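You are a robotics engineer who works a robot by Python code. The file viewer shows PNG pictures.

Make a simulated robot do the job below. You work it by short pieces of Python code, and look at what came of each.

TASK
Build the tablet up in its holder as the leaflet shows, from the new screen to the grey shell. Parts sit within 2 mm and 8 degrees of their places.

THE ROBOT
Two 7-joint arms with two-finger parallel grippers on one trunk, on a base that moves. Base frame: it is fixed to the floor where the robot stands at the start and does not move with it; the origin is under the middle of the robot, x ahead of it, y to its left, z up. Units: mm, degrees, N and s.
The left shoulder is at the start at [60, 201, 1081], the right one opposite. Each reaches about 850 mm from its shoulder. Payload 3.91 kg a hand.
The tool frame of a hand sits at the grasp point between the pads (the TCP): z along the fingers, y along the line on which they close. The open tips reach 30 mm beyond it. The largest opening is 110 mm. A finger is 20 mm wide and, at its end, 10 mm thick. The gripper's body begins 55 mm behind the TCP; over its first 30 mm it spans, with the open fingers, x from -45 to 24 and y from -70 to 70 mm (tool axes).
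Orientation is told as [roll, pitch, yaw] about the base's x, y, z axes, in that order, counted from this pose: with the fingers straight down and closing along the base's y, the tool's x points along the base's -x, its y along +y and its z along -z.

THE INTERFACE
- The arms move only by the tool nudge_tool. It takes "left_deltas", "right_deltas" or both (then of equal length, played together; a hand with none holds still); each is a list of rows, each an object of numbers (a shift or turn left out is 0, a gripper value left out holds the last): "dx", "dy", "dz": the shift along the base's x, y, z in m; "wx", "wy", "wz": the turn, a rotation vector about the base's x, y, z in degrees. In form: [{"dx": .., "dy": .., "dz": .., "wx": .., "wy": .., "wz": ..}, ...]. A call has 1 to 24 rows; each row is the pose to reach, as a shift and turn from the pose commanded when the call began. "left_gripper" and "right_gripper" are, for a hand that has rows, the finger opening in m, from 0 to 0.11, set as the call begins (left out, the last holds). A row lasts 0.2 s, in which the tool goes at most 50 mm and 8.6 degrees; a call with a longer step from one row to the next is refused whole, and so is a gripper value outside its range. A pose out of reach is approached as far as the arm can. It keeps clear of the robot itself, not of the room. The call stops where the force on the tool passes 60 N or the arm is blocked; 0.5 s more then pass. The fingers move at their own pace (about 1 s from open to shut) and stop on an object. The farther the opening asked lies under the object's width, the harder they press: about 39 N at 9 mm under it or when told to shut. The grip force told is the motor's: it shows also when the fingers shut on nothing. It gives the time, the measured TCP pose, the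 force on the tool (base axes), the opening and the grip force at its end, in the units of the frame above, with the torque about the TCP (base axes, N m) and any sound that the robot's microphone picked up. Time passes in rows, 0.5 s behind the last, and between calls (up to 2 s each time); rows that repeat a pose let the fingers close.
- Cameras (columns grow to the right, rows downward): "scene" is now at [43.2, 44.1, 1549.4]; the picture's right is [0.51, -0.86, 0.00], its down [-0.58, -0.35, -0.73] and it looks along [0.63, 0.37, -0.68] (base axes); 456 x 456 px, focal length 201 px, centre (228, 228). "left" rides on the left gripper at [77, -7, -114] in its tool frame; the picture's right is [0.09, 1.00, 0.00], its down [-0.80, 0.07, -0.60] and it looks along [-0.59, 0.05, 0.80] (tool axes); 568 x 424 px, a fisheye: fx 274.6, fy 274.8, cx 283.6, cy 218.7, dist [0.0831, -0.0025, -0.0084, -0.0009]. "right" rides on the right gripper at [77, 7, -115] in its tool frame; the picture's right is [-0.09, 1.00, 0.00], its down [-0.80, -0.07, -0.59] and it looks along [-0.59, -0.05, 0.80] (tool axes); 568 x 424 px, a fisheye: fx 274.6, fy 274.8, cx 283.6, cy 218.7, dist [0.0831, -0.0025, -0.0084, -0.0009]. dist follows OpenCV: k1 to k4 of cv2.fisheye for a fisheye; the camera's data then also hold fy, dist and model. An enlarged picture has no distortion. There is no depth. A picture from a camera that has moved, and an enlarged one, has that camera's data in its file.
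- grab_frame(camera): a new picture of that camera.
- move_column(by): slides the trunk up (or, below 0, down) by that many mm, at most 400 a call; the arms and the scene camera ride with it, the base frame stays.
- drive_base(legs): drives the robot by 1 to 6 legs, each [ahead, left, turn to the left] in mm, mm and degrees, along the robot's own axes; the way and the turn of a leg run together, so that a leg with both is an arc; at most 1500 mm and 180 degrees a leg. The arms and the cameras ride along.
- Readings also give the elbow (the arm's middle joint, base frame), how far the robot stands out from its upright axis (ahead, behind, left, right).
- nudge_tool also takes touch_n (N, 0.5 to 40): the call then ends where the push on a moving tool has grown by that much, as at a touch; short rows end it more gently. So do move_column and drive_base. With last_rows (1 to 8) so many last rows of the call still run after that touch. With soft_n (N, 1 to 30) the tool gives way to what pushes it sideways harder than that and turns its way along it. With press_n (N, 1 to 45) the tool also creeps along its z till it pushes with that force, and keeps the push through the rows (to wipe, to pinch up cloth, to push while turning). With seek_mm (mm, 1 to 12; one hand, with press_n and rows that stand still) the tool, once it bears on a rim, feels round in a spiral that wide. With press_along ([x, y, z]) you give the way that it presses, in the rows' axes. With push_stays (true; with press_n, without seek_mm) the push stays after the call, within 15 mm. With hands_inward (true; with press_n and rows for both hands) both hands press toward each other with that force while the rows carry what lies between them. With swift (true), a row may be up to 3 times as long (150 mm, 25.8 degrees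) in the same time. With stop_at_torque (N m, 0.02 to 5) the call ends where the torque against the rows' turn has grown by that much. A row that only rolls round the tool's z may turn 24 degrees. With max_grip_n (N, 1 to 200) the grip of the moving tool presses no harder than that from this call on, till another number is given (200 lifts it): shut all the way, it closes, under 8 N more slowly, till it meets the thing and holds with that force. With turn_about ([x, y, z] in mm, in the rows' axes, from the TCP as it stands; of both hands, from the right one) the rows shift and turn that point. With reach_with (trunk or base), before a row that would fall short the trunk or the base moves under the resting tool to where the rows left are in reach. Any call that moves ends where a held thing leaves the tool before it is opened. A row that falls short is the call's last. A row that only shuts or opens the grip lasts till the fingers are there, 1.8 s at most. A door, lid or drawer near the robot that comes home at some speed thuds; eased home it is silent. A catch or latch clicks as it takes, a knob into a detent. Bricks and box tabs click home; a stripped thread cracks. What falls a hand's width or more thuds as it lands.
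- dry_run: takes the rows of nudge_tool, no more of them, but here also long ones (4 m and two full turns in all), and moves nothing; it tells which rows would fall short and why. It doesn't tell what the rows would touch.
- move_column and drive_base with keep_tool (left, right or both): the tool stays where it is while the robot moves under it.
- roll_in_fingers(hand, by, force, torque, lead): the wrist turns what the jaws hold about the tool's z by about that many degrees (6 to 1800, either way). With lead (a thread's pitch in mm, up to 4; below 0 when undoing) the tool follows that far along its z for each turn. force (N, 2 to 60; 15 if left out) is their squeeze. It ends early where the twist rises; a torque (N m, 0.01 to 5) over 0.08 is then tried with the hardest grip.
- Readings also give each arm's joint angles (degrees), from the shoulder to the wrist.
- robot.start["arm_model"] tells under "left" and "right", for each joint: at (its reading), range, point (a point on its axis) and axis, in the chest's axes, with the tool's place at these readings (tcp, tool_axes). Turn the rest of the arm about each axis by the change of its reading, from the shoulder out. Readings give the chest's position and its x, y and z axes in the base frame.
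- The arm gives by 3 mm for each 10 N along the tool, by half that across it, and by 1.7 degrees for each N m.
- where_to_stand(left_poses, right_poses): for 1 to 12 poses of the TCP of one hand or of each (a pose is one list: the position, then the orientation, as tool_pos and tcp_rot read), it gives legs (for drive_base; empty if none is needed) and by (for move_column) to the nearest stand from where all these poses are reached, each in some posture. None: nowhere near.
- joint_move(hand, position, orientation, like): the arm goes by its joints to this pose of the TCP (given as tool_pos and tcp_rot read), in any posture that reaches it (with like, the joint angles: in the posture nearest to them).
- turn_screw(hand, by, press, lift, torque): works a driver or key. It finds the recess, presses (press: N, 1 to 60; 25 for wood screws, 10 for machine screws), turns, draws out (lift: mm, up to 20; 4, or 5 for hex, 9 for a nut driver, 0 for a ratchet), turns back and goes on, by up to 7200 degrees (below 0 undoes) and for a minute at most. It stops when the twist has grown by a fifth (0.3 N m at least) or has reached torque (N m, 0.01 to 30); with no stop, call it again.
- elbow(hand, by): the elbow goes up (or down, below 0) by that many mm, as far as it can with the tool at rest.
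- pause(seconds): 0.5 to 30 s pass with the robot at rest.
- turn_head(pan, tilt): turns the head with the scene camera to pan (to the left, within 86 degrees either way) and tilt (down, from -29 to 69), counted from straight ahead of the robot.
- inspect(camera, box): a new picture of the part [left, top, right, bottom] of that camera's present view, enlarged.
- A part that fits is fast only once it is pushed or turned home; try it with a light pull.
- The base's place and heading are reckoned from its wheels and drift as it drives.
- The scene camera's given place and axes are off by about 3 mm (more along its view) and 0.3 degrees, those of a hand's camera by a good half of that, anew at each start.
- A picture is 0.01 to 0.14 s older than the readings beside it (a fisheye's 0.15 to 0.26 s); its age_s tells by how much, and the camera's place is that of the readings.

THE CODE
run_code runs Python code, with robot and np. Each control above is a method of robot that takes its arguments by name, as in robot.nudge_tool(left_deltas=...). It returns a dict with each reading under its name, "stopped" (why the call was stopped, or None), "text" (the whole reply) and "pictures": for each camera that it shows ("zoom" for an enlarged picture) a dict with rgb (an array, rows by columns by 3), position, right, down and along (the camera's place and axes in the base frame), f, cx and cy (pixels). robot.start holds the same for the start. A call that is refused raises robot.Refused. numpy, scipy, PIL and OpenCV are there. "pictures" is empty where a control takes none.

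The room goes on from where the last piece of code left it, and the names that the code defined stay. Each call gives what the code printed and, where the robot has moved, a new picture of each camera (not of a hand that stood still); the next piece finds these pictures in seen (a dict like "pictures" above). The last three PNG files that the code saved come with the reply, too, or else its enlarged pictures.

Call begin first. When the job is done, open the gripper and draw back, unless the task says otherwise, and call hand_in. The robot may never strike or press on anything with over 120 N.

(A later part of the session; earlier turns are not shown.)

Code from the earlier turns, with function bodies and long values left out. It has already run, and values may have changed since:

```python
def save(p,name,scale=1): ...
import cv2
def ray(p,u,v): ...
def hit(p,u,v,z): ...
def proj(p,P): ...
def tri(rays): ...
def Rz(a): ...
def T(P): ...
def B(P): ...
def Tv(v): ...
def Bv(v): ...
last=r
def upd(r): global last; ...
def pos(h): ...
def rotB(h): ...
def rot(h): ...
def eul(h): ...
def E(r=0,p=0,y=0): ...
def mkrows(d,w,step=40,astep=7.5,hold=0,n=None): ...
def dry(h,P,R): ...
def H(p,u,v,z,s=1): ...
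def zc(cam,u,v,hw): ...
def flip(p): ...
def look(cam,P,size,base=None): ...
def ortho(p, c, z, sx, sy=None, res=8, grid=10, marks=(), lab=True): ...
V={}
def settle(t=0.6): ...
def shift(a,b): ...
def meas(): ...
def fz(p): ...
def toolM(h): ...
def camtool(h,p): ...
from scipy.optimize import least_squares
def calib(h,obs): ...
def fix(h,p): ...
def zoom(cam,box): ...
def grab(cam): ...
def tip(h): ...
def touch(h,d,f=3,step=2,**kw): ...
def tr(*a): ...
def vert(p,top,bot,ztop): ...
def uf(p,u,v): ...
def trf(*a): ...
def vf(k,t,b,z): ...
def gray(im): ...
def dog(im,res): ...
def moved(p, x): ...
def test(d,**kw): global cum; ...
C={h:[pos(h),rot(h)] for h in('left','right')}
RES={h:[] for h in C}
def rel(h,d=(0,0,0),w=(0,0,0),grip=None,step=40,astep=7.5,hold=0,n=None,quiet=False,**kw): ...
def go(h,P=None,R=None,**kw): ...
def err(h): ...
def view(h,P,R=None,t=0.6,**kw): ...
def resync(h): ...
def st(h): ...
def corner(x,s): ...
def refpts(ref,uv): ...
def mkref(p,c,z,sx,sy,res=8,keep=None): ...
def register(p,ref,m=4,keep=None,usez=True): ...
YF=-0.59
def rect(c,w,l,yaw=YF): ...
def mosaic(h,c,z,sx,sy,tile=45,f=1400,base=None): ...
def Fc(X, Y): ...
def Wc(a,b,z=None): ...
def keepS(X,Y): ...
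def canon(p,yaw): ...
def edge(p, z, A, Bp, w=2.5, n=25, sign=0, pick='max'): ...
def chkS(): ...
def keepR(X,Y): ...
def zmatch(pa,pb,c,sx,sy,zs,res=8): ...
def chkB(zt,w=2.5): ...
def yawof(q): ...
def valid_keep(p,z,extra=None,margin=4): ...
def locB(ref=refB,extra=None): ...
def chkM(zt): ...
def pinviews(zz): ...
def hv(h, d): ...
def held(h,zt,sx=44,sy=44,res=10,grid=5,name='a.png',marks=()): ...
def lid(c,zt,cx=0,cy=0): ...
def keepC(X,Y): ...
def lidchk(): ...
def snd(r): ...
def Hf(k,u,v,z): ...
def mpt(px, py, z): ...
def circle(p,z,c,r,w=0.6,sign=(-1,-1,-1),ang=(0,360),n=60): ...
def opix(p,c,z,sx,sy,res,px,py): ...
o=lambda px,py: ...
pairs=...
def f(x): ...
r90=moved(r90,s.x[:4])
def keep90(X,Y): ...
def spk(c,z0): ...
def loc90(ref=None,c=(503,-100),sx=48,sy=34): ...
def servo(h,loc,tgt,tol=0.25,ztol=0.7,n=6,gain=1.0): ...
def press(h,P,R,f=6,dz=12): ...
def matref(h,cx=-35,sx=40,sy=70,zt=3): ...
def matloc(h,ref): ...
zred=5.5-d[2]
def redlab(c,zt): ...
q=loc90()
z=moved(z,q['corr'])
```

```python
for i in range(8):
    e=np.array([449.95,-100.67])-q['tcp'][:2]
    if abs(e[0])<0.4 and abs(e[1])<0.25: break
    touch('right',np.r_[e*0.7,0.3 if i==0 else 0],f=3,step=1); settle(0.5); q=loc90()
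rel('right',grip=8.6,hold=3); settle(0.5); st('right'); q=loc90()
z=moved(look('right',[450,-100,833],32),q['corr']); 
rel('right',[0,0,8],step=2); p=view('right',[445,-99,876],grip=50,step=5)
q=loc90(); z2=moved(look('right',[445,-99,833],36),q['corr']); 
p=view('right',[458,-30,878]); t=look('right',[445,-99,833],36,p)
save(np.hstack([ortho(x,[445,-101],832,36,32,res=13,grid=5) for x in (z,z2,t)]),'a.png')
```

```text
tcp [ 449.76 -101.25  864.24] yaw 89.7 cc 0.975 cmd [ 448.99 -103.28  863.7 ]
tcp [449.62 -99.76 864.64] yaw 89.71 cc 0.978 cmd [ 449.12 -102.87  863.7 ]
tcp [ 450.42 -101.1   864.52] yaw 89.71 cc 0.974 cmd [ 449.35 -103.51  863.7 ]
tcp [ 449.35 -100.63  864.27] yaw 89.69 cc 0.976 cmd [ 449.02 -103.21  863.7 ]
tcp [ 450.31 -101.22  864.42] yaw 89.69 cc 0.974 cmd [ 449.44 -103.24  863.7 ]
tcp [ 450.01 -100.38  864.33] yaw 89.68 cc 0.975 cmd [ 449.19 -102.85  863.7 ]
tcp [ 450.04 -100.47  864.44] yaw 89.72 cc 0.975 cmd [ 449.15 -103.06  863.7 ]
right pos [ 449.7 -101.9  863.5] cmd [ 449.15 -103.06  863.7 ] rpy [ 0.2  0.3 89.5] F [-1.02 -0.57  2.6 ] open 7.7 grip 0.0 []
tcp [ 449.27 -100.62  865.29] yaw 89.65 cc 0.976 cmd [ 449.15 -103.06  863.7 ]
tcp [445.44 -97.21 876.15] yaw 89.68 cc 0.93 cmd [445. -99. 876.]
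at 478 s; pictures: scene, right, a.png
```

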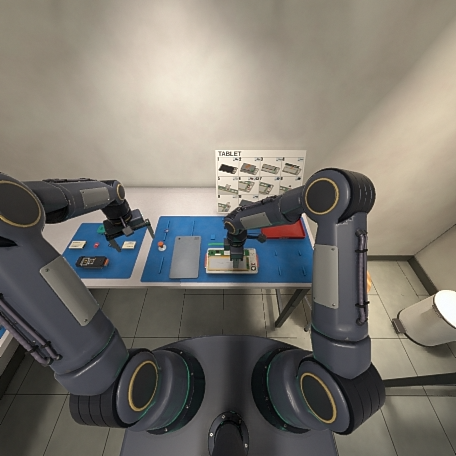

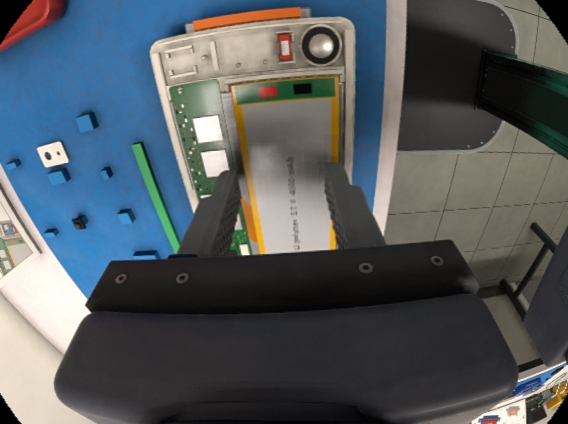

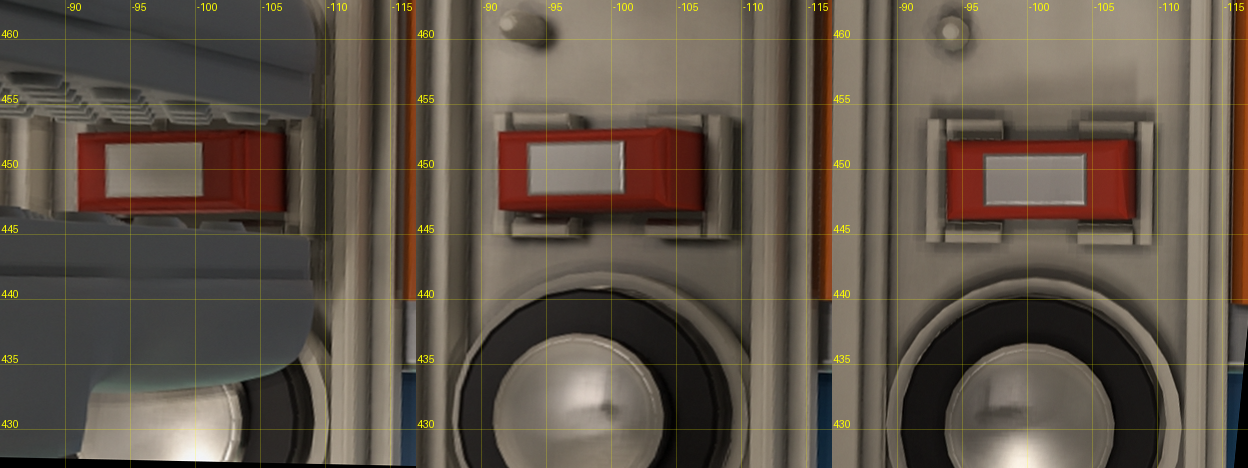

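```python
go('right',[449.3,-102.5,874],grip=0,max_grip_n=20,step=20,hold=3); settle(0.8); q=loc90()
r=touch('right',[0,0,-12],f=4,step=0.6,quiet=True); snd(r); settle(0.5); st('right'); q=loc90()
save(look('right',[450,-100,833],32),'a.png',0.6)
```

```text
tcp [450.11 -99.61 874.39] yaw 89.68 cc 0.973 cmd [ 449.3 -102.5  874. ]
["stopped in row 18 (right hand): the force on the tool changed by as much as was asked; the commanded pose now lies on the row's line, as far along as the tool got"]
right pos [ 450.54 -102.04  863.6 ] cmd [ 449.3 -102.5  863.6] rpy [ 0.5 -0.1 89.6] F [-0.62 -0.68  2.4 ] open 0.2 grip 30.3 []
tcp [450.13 -99.99 864.69] yaw 89.63 cc 0.974 cmd [ 449.3 -102.5  863.6]
at 485 s; pictures: scene, right, a.png
```

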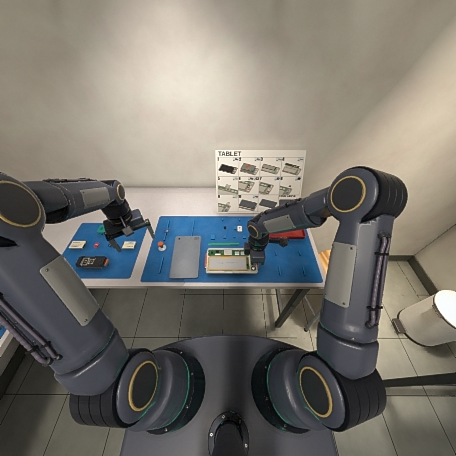

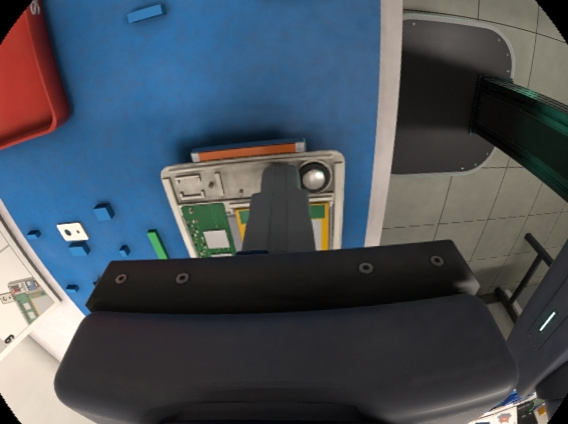

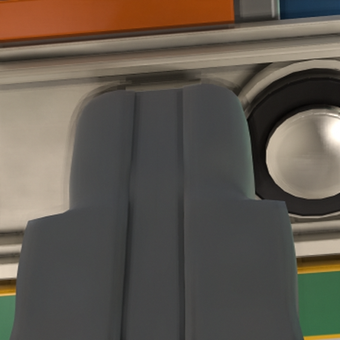

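```python
rel('right',[0,0,8],step=2); p=view('right',[445,-99,876],grip=50,step=5)
q=loc90(); z2=moved(look('right',[445,-99,833],36),q['corr']); 
p=view('right',[458,-30,878]); t=look('right',[445,-99,833],36,p)
save(np.hstack([ortho(x,[445,-101],834.8,36,32,res=13,grid=5) for x in (z2,t)]),'a.png')
go('right',[480,-150,900]); go('right',[480,-280,940])
go('left',[600,300,930],E(0,0,0)); p=view('left',[715,283,865],grip=60); u1=look('left',[640,287,811],36,p)
p=view('left',[635,285,868],E(0,-25,0)); u2=look('left',[640,287,811],30,p)
save(np.hstack([ortho(u1,[640,286],811,34,34,res=16,grid=5),cv2.resize(fz(u2),(544,544))]),'b.png'); print(zmatch(u1,u2,[641,286],16,14,[809,811,813]))
```

```text
tcp [445.99 -96.45 877.36] yaw 89.78 cc 0.928 cmd [445. -99. 876.]
OFF left [-6.84 -0.42  4.8 ] [ 0.1 -0.3  0.1]
OFF left [-6.83  0.23  5.7 ] [ 0.27 -0.3   0.33]
[(809, np.float64(4.62), np.float64(0.0), 0.51), (811, np.float64(2.75), np.float64(0.0), 0.49), (813, np.float64(0.88), np.float64(0.0), 0.47)]
at 499 s; pictures: scene, right, left, a.png, b.png
```

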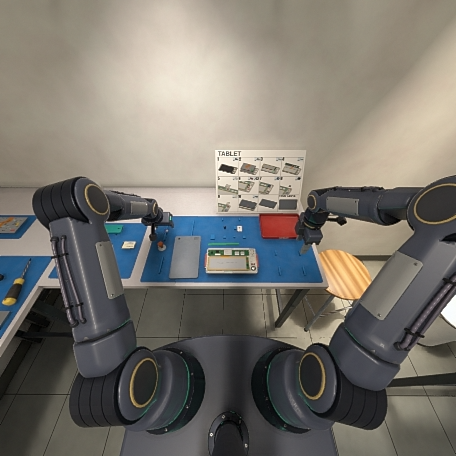

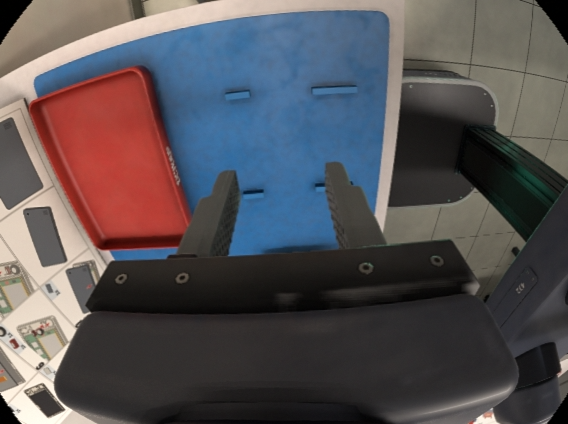

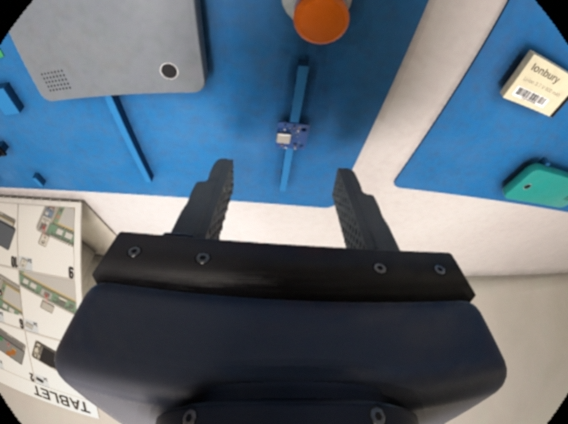

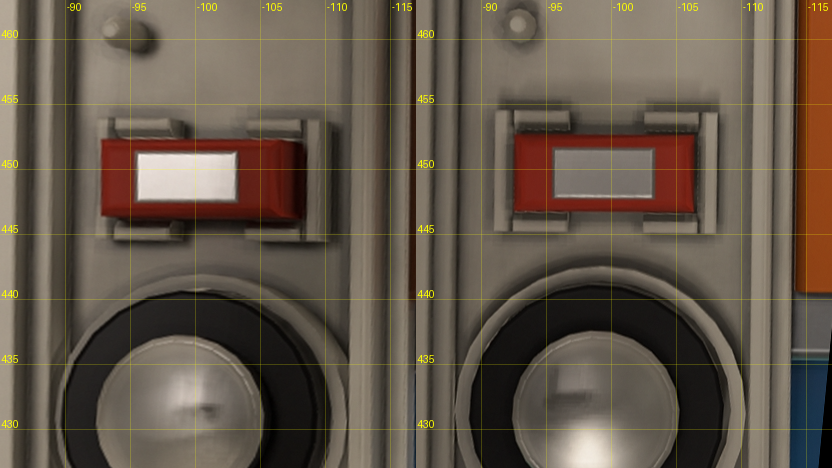

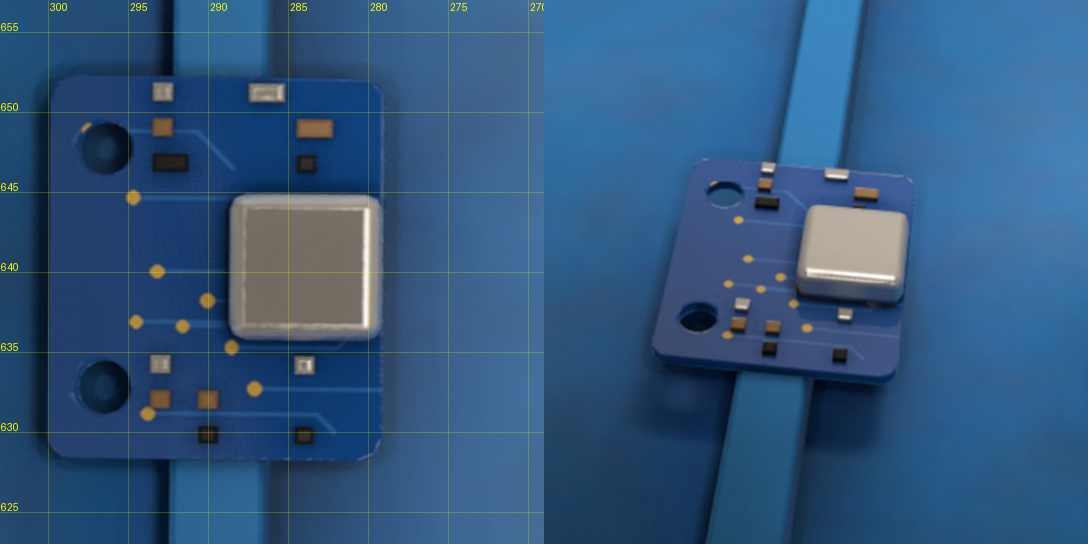

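```python
RES['left']=RES['left'][-1:]; resync('left')
go('left',[600,230,930],E(0,0,-45)); view('left',[500,-60,910],E(0,0,-90+YF)); view('left',[468.7,-105,885],grip=110); resync('left')
p=view('left',[468.7,-105,872],step=8)
rL=mosaic('left',[468,-95],832,110,44,tile=40,f=1800); print(rL['tcp'],C['left'][0],T(rL['position']))
save(ortho(rL,[468,-95],832,110,44,res=12,grid=5),'a.png')
```

```text
resync left [-6.78  0.31  5.2   0.36 -0.1   0.27] [0. 0. 0. 0. 0. 0.] 1
resync left [-1.44 -0.58 -0.15 -0.34  0.45 -0.21] [0.34 0.28 0.05 0.15 0.05 0.  ] 2
[ 468.68 -103.62  871.3 ] [ 468.7 -105.   872. ] [463.27 -25.75 987.72]
at 507 s; pictures: scene, left, a.png
```

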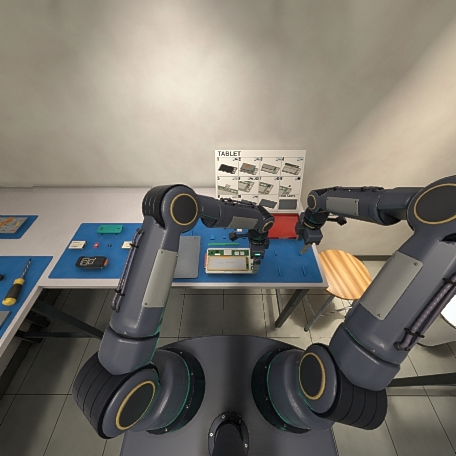

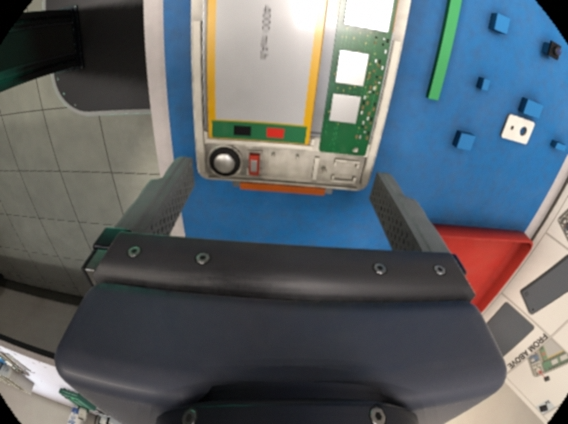

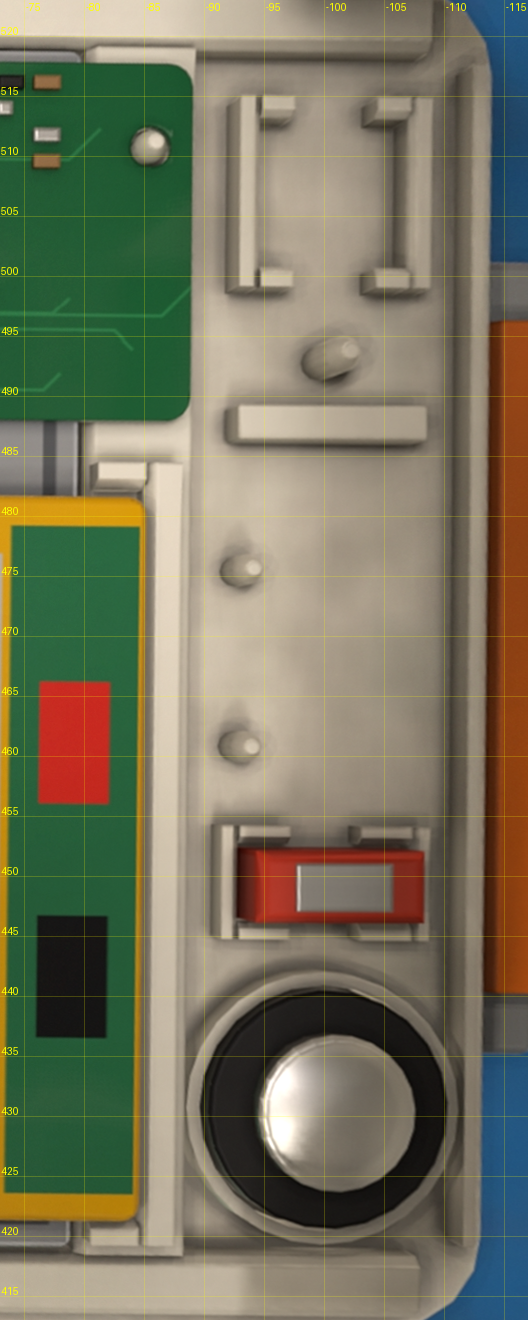

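```python
oL=lambda px,py: opix(rL,[468,-95],832,110,44,12,px,py)
rcL=circle(rL,832,[430.7,-99.9],11.3,w=.6,ang=[(-60,20),(70,130),(150,200)]); print(rcL)
obsA=[('K',(559,425),pairs[0][2],oL(350,350)),('PB',(361,216),pairs[1][2],oL(156,141)),('bar',(458,482),pairs[2][2],oL(238,405)),('bar',(648,483),pairs[3][2],oL(426,406)),('bar',(458,516),pairs[4][2],oL(238,438)),('bar',(648,518),pairs[5][2],oL(426,441)),('cw',(461,170),pairs[6][2],oL(241,97)),('cw',(459,362),pairs[7][2],oL(239,288)),('ring',(543.1,1188.3),pairs[8][2],proj(rL,B([*rcL[:2],832]))[0]),('U',(468,824),None,oL(251,747)),('U',(470,645),None,oL(253,567))]
names=['K','PB','bar','cw','ring','U']; z0=np.array([835.7,836,832.5,832.5,832,834])
def f(x):
    qa=moved(r90,x[:4]); qb=moved(rL,x[4:8]); out=[]
    for n,m_,a,b in obsA:
        P=B(mpt(*m_,z0[names.index(n)]+x[8+names.index(n)]))
        if a is not None: out+=list(proj(qa,P)[0]-a)
        out+=list(proj(qb,P)[0]-b)
    return np.r_[np.array(out)/1.5,x[8:]/2,x[12]/0.05]
s=least_squares(f,np.zeros(14)); print(s.x[:8],dict(zip(names,(z0+s.x[8:]).round(2))),np.abs(s.fun).max())
ZF=dict(zip(names,z0+s.x[8:])); rL=moved(rL,s.x[4:8]); print(rL['tcp'])
MP=dict(U1=mpt(468,824,ZF['U']),U2=mpt(470,645,ZF['U']),K=mpt(559,425,ZF['K'])); print(MP)
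def keepL(X,Y): return ((X>490)&(X<520)&(Y<-89)&(Y>-110))|((X<443)&(X>419)&(Y<-87)&(Y>-110))
refL=mkref(rL,[469,-99],832.5,102,24,res=10,keep=keepL)
go('left',[480,-90,915]); go('left',[660,289,900],E(0,0,-90),grip=0,step=30); p=view('left',[682,289,850],step=12); st('left')
save(ortho(canon(look('left',[655,289,810],70,p),-90),[-25,0],809.8-tip('left')[2],80,40,res=8),'a.png')
```

```text
[430.64 -99.86  11.31   0.02]
[-0.06 -0.16  0.14  0.09  0.45  0.85  0.86 -0.13] {'K': np.float64(835.43), 'PB': np.float64(836.02), 'bar': np.float64(832.47), 'cw': np.float64(832.84), 'ring': np.float64(832.0), 'U': np.float64(833.22)} 1.1683748395588889
[ 469.13 -102.77  872.16]
{'U1': array([461.28, -92.95, 833.22]), 'U2': array([476.08, -93.11, 833.22]), 'K': array([ 493.77, -100.19,  835.43])}
left pos [681.5 290.  850.3] cmd [682. 289. 850.] rpy [  0.1  -0.1 -89.9] F [-0.2  -1.15  0.  ] open 0.0 grip 28.9 []
at 515 s; pictures: scene, left, a.png
```

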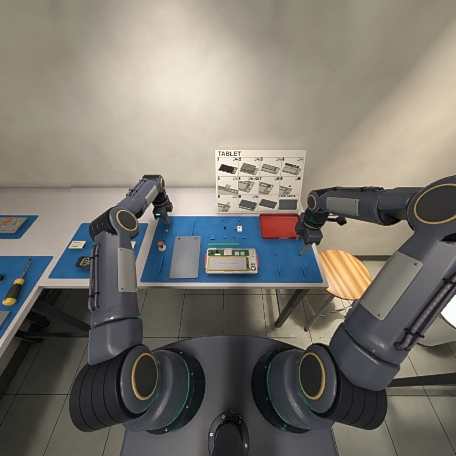

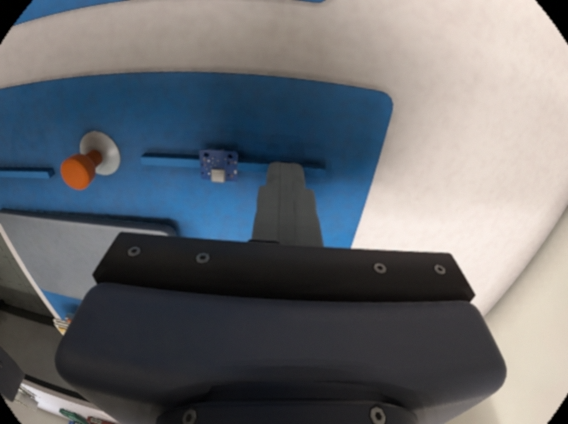

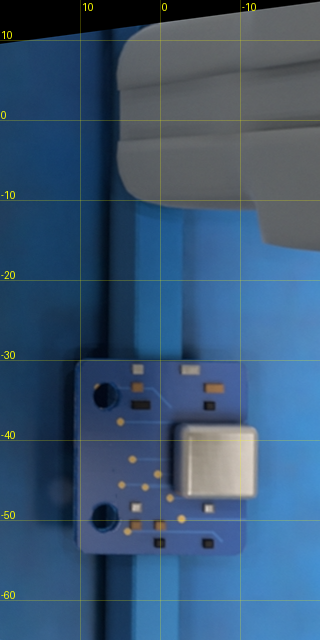

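```python
r=touch('left',[0,0,-14],f=2.5,step=0.8); settle(); st('left'); zb=C['left'][0][2]
p=canon(look('left',tip('left')+[-42,0,1],40),-90); V['ub']=p
h1=circle(p,1.2,[-34.5,6.7],1.65,w=.9,sign=(1,1,1)); h2=circle(p,1.2,[-49.5,6.8],1.65,w=.9,sign=(1,1,1)); print(h1,h2)
save(ortho(p,[-42,0],1.2,34,34,res=20,grid=2),'a.png')
```

```text
STOPPED stopped in row 15 (left hand): the force on the tool changed by as much as was asked; the commanded pose now lies on the row's line, as far along as the tool got
left pos [683.04 290.27 839.4 ] cmd [682.  289.  839.3] rpy [  0.2  -0.2 -89.9] F [ 1.12 -0.07  0.1 ] open 0.0 grip 28.9 []
[-34.24   7.14   1.62   0.04] [-49.19   7.2    1.71   0.03]
at 519 s; pictures: scene, left, a.png
```

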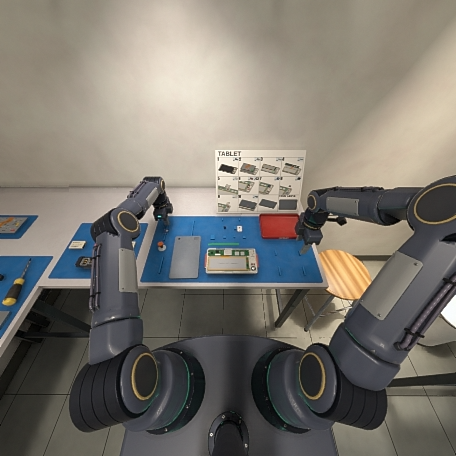

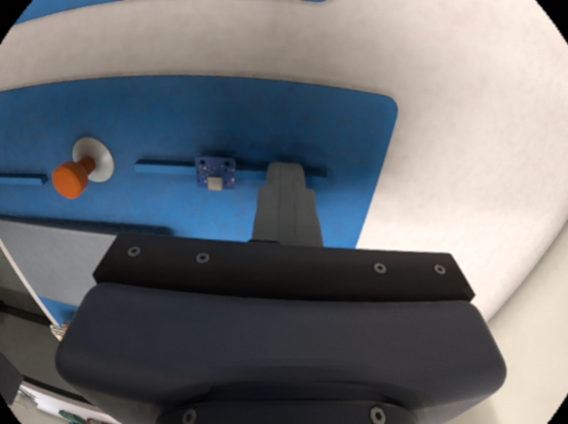

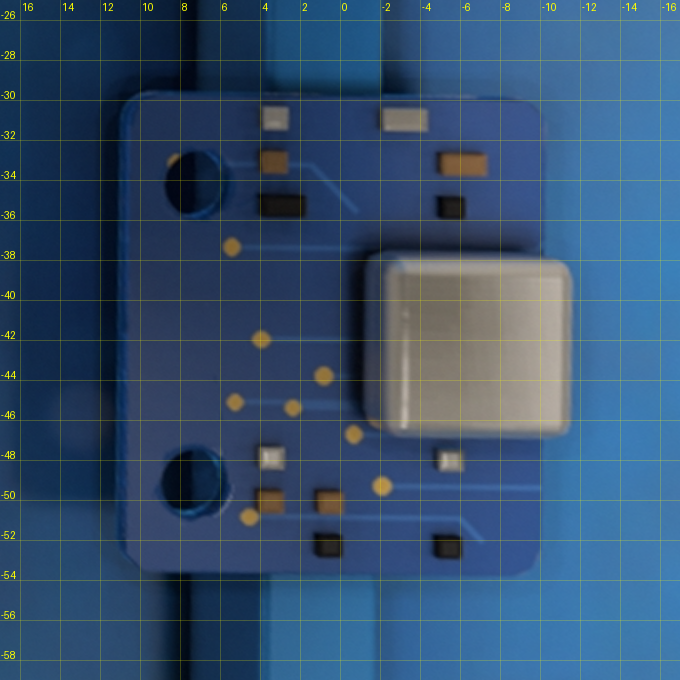

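```python
rel('left',[0,0,9],step=4); rel('left',[-41.8,-5.5,0],[0,0,-0.6],grip=18,step=15); rel('left',[0,0,-3],step=1.5); settle()
refU=mkref(V['ub'],[-42,0],1.2,26,23,res=14,keep=lambda X,Y:(Y>1)&(Y<10.2)&(X<-30.3)&(X>-53.4))
def usbloc(guess,keep=None):
    p=moved(canon(look('left',tip('left')+[0,5,0],36),-90),guess); q=register(p,refU,m=2.5,keep=keep); print('hand in board frame',q['tcp']-[0,0,30],round(yawof(q)+90,2),round(q['cc'],3)); return q
q=usbloc([-41.8,-5.5,6,-0.6],keep=lambda X,Y:Y>3); save(ortho(q,[-42,0],1.2,34,34,res=14,grid=2),'a.png')
```

```text
hand in board frame [-41.84  -5.14   7.24] -0.85 0.749
at 522 s; pictures: scene, left, a.png
```

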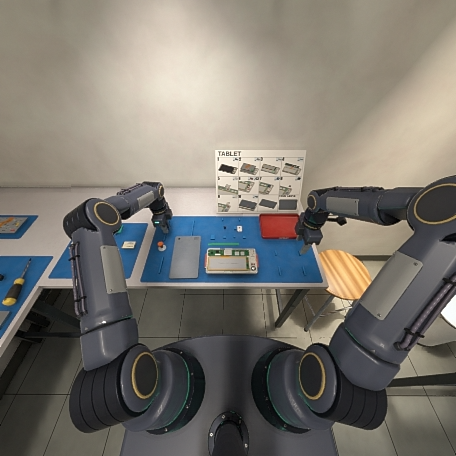

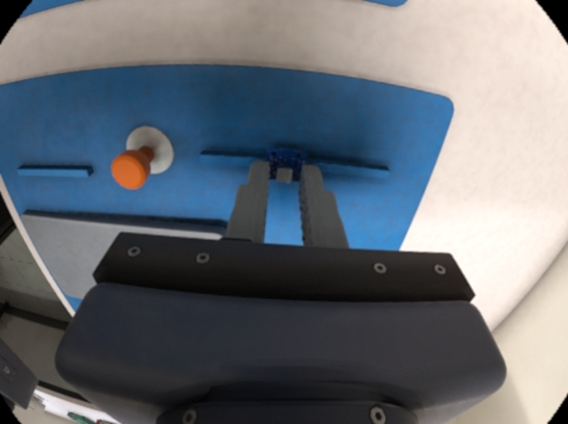

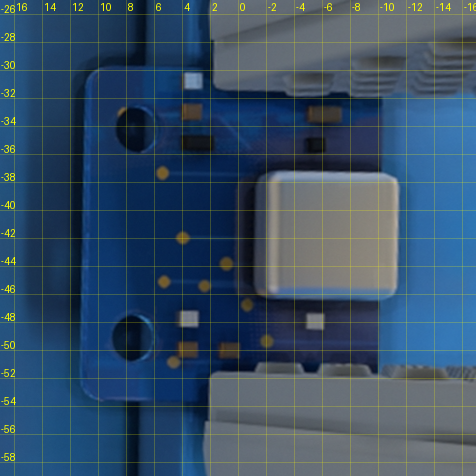

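```python
rel('left',[0,-1.0,-3.8],step=1); settle(); q=usbloc([-41.8,-6.3,2.6,-0.6],keep=lambda X,Y:Y>3.8); print(C['left'][0][2]-zb); st('left')
refU2=mkref(V['ub'],[-42,0],1.2,26,23,res=14,keep=lambda X,Y:(Y>0)&(Y<10.2)&(X<-30.3)&(X>-53.4))
save(ortho(q,[-42,0],1.2,34,34,res=14,grid=2),'a.png')
h1=circle(q,1.2,[-34.25,7.15],1.65,w=.7,sign=(1,1,1)); h2=circle(q,1.2,[-49.2,7.2],1.65,w=.7,sign=(1,1,1)); print(h1,h2)
```

```text
hand in board frame [-41.62  -6.04   3.23] -0.51 0.766
2.2000000000000455
left pos [641.52 282.95 843.  ] cmd [640.2 282.5 841.5] rpy [  0.1  -0.1 -90.3] F [-0.12  0.19 -0.3 ] open 17.9 grip 0.1 []
[-34.22   7.29   1.49   0.06] [-49.13   7.5    1.48   0.06]
at 524 s; pictures: scene, left, a.png
```

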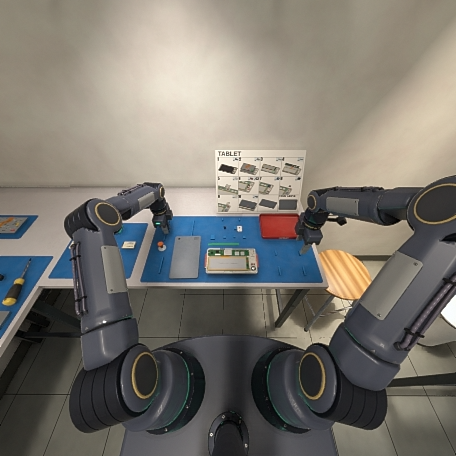

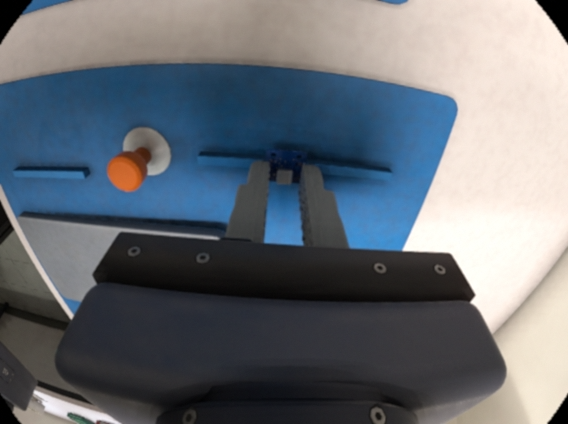

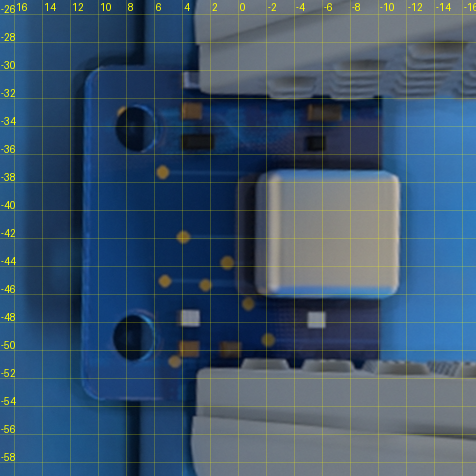

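```python
rel('left',[0,0,-0.9]); settle(); q=usbloc([-41.8,-6.3,2.3,-0.6],keep=lambda X,Y:Y>3.8); st('left')
rel('left',grip=5,hold=6,max_grip_n=9); settle(); st('left'); q=usbloc([-41.8,-6.3,2.3,-0.6],keep=lambda X,Y:Y>3.8)
rel('left',[0,0,8],step=2); settle(); q=usbloc([-41.8,-6.3,2.3,-0.6],keep=lambda X,Y:Y>3.8); st('left')
save(ortho(q,[-42,0],1.2,34,34,res=14,grid=2),'a.png')
```

```text
hand in board frame [-41.55  -5.93   2.63] -0.11 0.744
left pos [641.39 282.33 841.3 ] cmd [640.2 282.5 840.6] rpy [  0.1  -0.1 -90.3] F [-0.09  0.05 -0.7 ] open 17.9 grip 0.0 []
left pos [641.77 283.38 841.7 ] cmd [640.2 282.5 840.6] rpy [  0.2  -0.1 -90.4] F [ 0.95 -0.55  0.  ] open 7.9 grip 28.6 []
hand in board frame [-41.6   -5.77   3.74] -0.19 0.641
hand in board frame [-41.59  -7.58   0.24] 0.19 0.207
left pos [641.67 283.21 848.6 ] cmd [640.2 282.5 848.6] rpy [  0.2  -0.1 -90.4] F [-0.32 -0.16  0.  ] open 7.9 grip 28.4 []
at 530 s; pictures: scene, left, a.png
```

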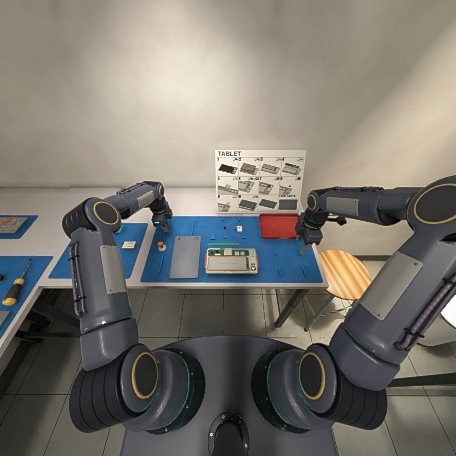

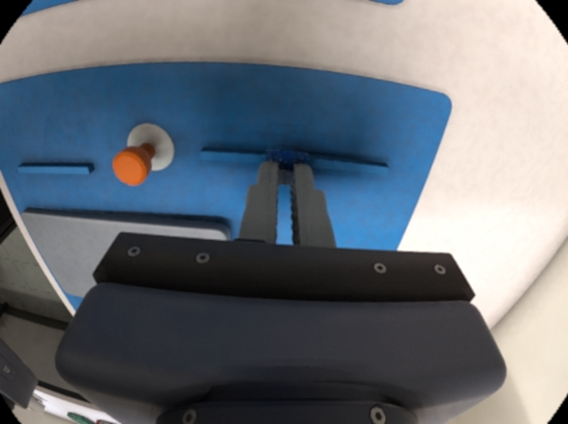

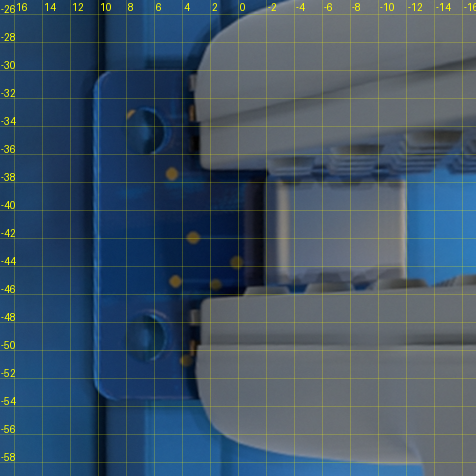

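```python
rel('left',[0,0,50],step=12)
def locL():
    z=mosaic('left',(469,-99),832,110,30,tile=55,f=1800); q=register(z,refL,m=4,keep=valid_keep(z,832,margin=2,extra=lambda X,Y:(X>494)|(X<443)))
    print('tcp',q['tcp'],'yaw',round(yawof(q),2),'cc',round(q['cc'],3),'cmd',C['left'][0]); return q
go('left',[560,150,905],step=25); go('left',[468.3,-108,890],E(0,0,-90+YF),step=25); p=view('left',[468.3,-108,869],step=8)
q=locL()
def usbview(q,zz):
    z=look('left',[468.7,-95,834],26); c=canon(z,-90)
    print('holes in hand',circle(c,-1.2,[7.4,13],1.65,w=1,sign=(-1,-1,0)),circle(c,-1.2,[-7.55,13],1.65,w=1,sign=(-1,-1,0)))
    z=moved(z,q['corr']); save(ortho(z,[468.7,-96],zz,30,22,res=24,grid=2,marks=[MP['U1'][:2],MP['U2'][:2]]),'a.png'); return z
z=usbview(q,q['tcp'][2]-31.2)
```

```text
tcp [ 469.52 -106.51  869.93] yaw -90.47 cc 0.963 cmd [ 468.3 -108.   869. ]
holes in hand [ 7.5  13.21  1.67  0.06] [-7.5  13.14  1.65  0.04]
at 538 s; pictures: scene, left, a.png
```

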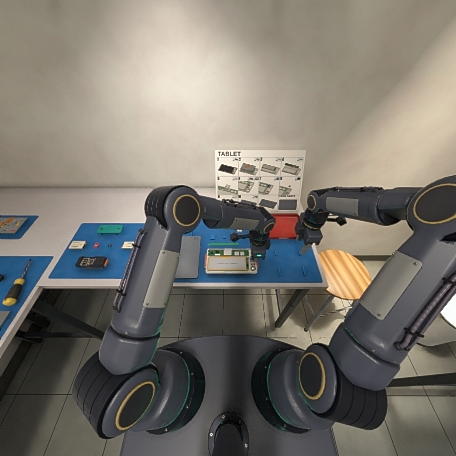

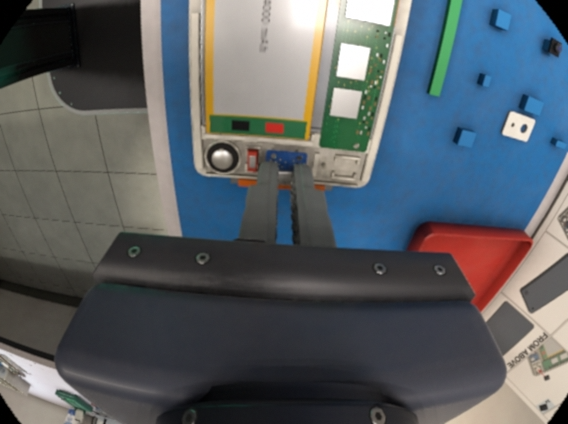

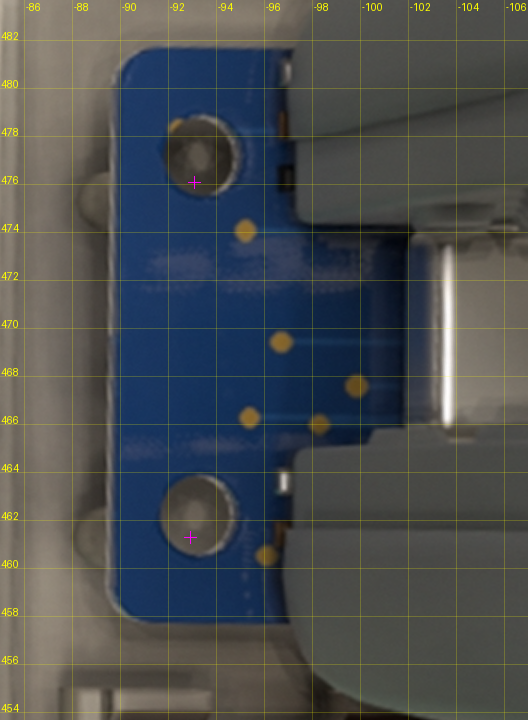

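```python
q=servo('left',locL,[468.55,-106.1,866.2],tol=0.3)
z=usbview(q,q['tcp'][2]-31.2)
```

```text
tcp [ 469.52 -106.51  869.93] yaw -90.47 cc 0.963 cmd [ 468.3 -108.   869. ]
tcp [ 468.69 -105.91  866.85] yaw -90.55 cc 0.966 cmd [ 467.33 -107.59  865.27]
holes in hand [ 7.46 13.12  1.63  0.06] [-7.52 13.12  1.64  0.05]
at 539 s; pictures: scene, left, a.png
```

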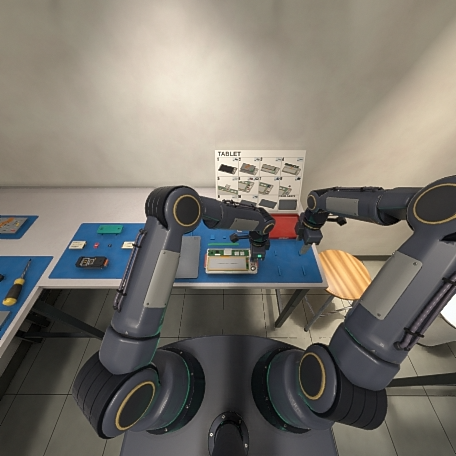

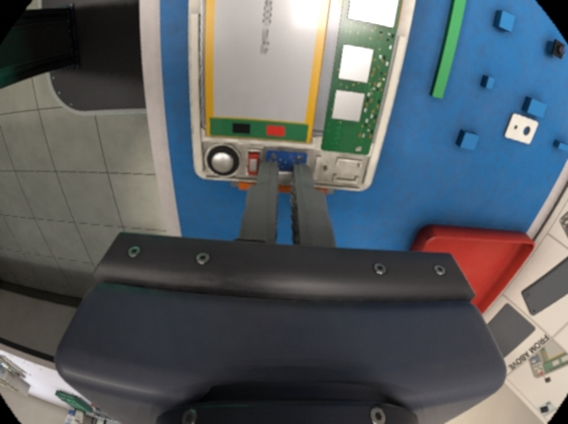

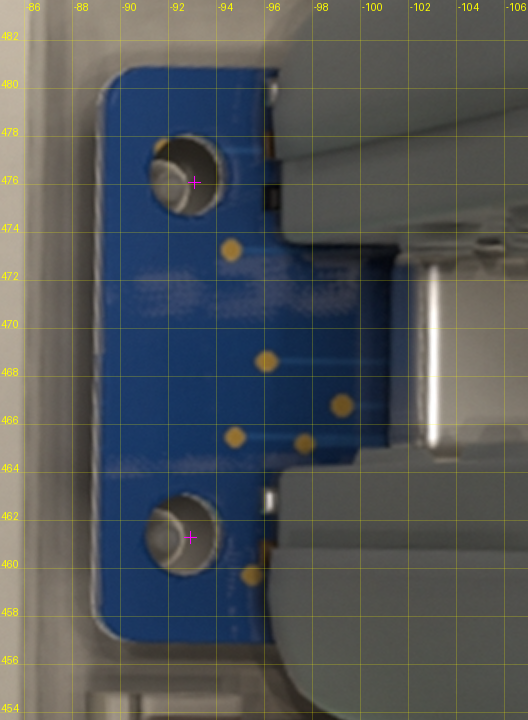

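```python
r=touch('left',[0,-0.1,-6.5],f=3,step=0.5); settle(); st('left'); q=locL()
z=usbview(q,q['tcp'][2]-31.2)
```

```text
STOPPED stopped in row 14 (left hand): the force on the tool changed by as much as was asked; the commanded pose now lies on the row's line, as far along as the tool got
left pos [ 467.81 -107.74  861.9 ] cmd [ 467.33 -107.64  861.9 ] rpy [  0.2  -0.1 -90.4] F [ 1.2  -1.73  0.5 ] open 7.9 grip 27.9 []
tcp [ 468.12 -106.26  861.93] yaw -90.56 cc 0.966 cmd [ 467.33 -107.64  861.9 ]
holes in hand [ 7.5  13.14  1.68  0.09] [-7.59 13.14  1.59  0.05]
at 543 s; pictures: scene, left, a.png
```

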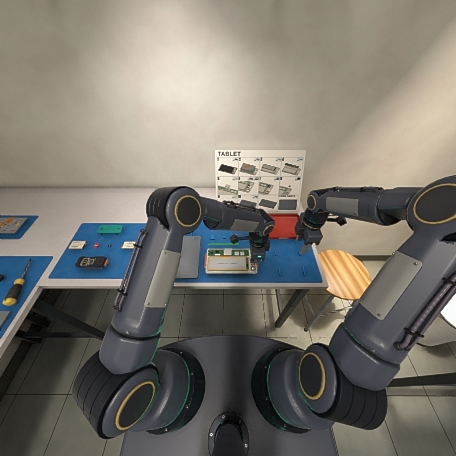

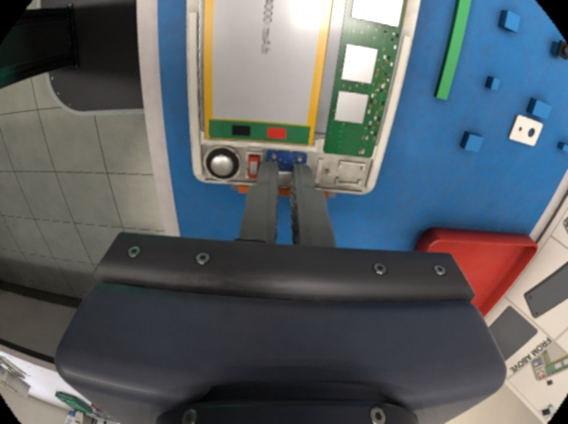

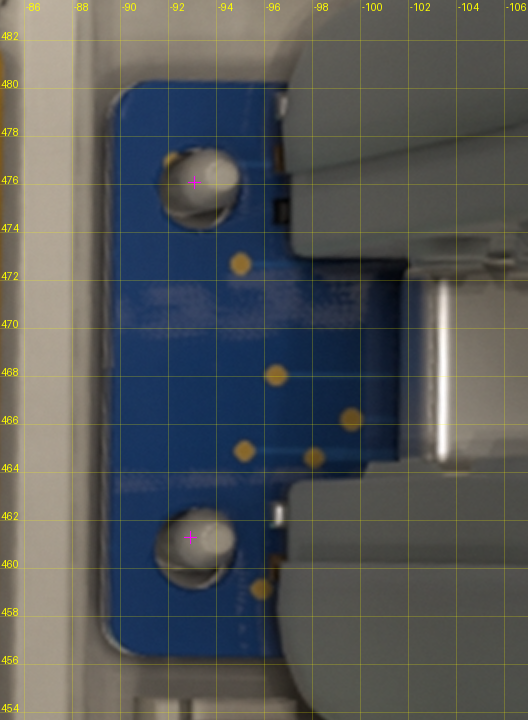

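```python
rel('left',grip=11,hold=3); settle(0.5); st('left'); rel('left',[0,0,9],step=1.5); p=view('left',[468.7,-105,874],grip=110,step=5)
q=locL(); z=moved(mosaic('left',[468,-99],832,70,30,tile=40,f=1800),q['corr'])
p=view('left',[474,-170,880]); t=mosaic('left',[468,-99],832,70,30,tile=40,f=1800)
save(np.hstack([ortho(x,[465,-100],830.5,64,30,res=12,grid=5) for x in (z,t)]),'a.png')
```

```text
left pos [ 467.77 -107.6   862.2 ] cmd [ 467.33 -107.64  861.9 ] rpy [  0.2   0.  -90.4] F [0.29 1.1  0.3 ] open 11.0 grip 0.0 []
tcp [ 469.65 -103.02  873.33] yaw -90.59 cc 0.988 cmd [ 468.7 -105.   874. ]
at 550 s; pictures: scene, left, a.png
```

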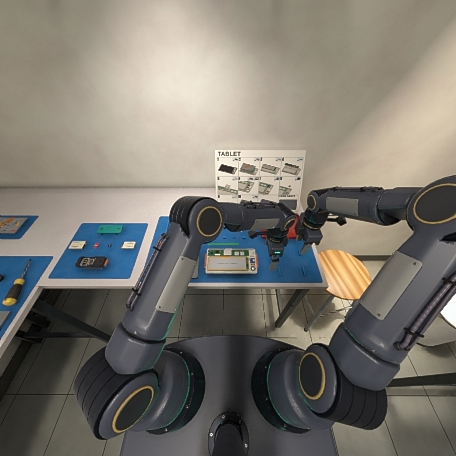

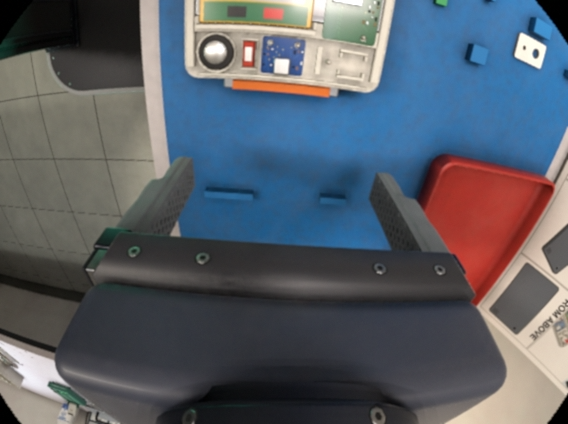

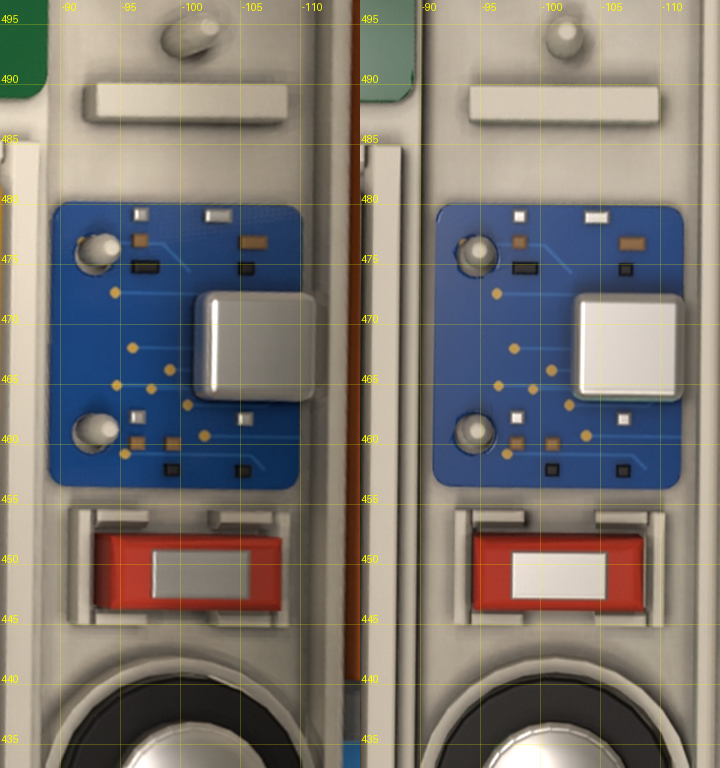

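```python
go('left',[480,-100,930]); go('left',[480,330,980],E(0,0,0))
go('right',[500,-150,920],E(0,0,YF),grip=60); p=view('right',[507.5,-102,872],step=12)
r0=mosaic('right',[485,-98],832,76,44,tile=40,f=1800); print(r0['tcp'],C['right'][0],T(r0['position']))
save(ortho(r0,[487,-98],832,76,44,res=14,grid=5),'a.png')
```

```text
[507.05 -99.56 872.4 ] [ 507.5 -102.   872. ] [430.02 -91.17 985.27]
at 560 s; pictures: scene, right, left, a.png
```

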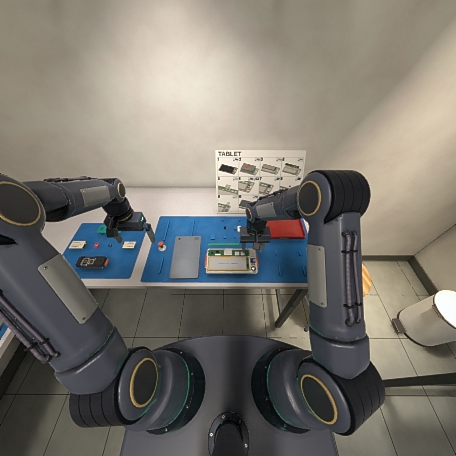

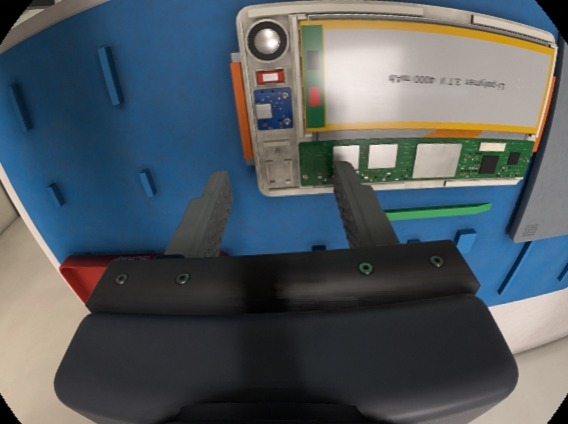

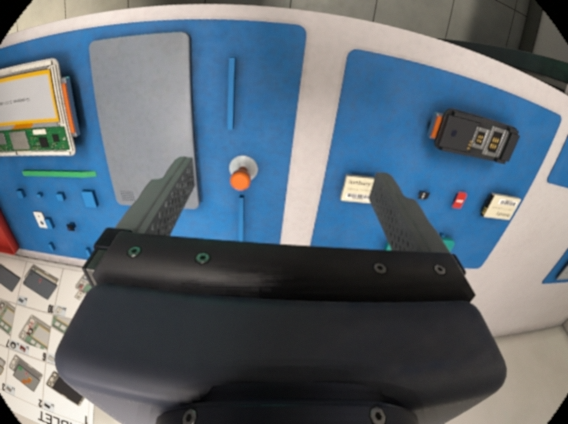

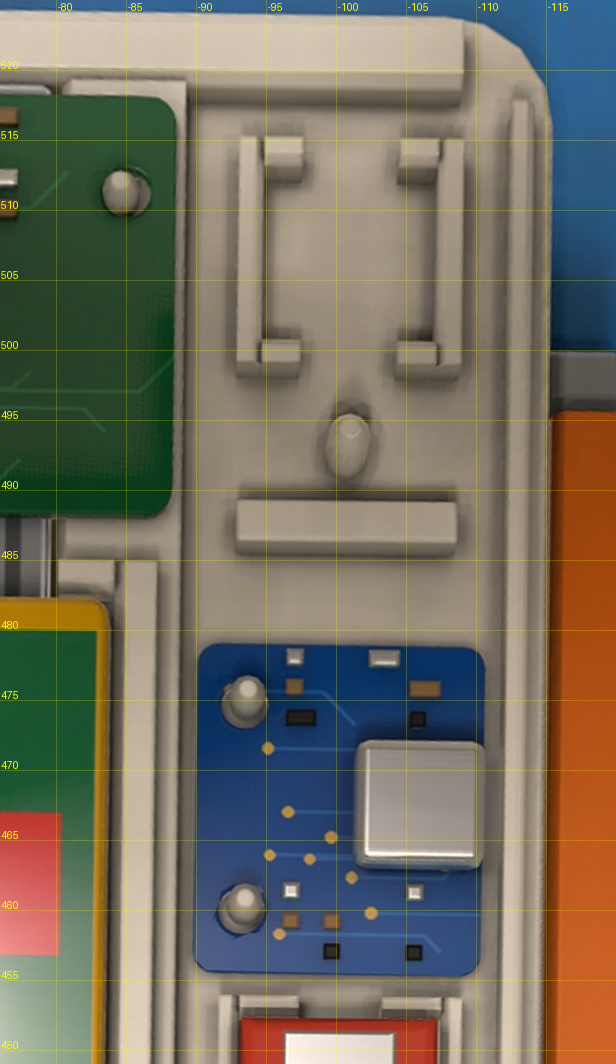

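```python
o0=lambda px,py: opix(r0,[487,-98],832,76,44,14,px,py)
ob0=[('K',(559,425),o0(350,425)),('PB',(361,216),o0(121,178)),('U',(470,645),o0(248,688)),('U',(468,824),o0(245,898)),('bar',(458,482),o0(236,499)),('bar',(648,483),o0(457,502)),('cw',(461,170),o0(241,136)),('cw',(459,362),o0(238,360)),('cw',(654,172),o0(464,139)),('cw',(652,364),o0(461,363))]
s=least_squares(lambda x:np.concatenate([proj(moved(r0,x),B(mpt(*m_,ZF[n])))[0]-uv for n,m_,uv in ob0]),np.zeros(4)); print(s.x,s.fun.round(1))
r0=moved(r0,s.x); CP=np.mean([mpt(*m_,ZF[n]) for n,m_,_ in ob0[6:]],0); print(r0['tcp'],CP)
ref0=mkref(r0,[473,-99],832,40,28,res=10,keep=lambda X,Y:(X<491.5)&(Y<-86)&(Y>-111))
def loc0():
    z=mosaic('right',(473,-99),832,48,36,tile=50,f=1800); q=register(z,ref0,m=5,keep=valid_keep(z,832,margin=2))
    print('tcp',q['tcp'],'yaw',round(yawof(q),2),'cc',round(q['cc'],3),'cmd',C['right'][0]); return q
go('right',[560,-70,890]); go('right',[660,11,885],grip=22); p=view('right',[660,11,856],step=12)
zt=812.6-tip('right')[2]; c=held('right',zt,30,30,res=18); print(zt); st('right')
def cambody(c,zt,cx=0,cy=0):
    e=[edge(c,zt,np.add(A,[cx,cy]),np.add(Bp,[cx,cy]),sign=[0,0,1],w=2,n=15) for A,Bp in(([6,5],[6,-5]),([-5,6],[5,6]),([5,-6],[-5,-6]))]; print([np.r_[x[0],x[1],x[2]] for x in e])
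```

```text
[0.65 0.75 0.06 0.25] [-0.8 -0.6  0.3 -1.1 -0.  -0.2  0.3  1.   0.4 -0.9 -0.1 -0.2  0.6  0.4
  0.9  0.5 -0.9  0.4 -0.7  0.5]
[507.69 -98.81 872.46] [ 507.45 -100.31  832.84]
-13.600091385133169
right pos [660.29  13.46 856.2 ] cmd [660.  11. 856.] rpy [-0.1 -0.1 -0.5] F [ 0.27 -0.73 -0.2 ] open 22.2 grip 0.1 []
at 564 s; pictures: scene, right, a.png
```

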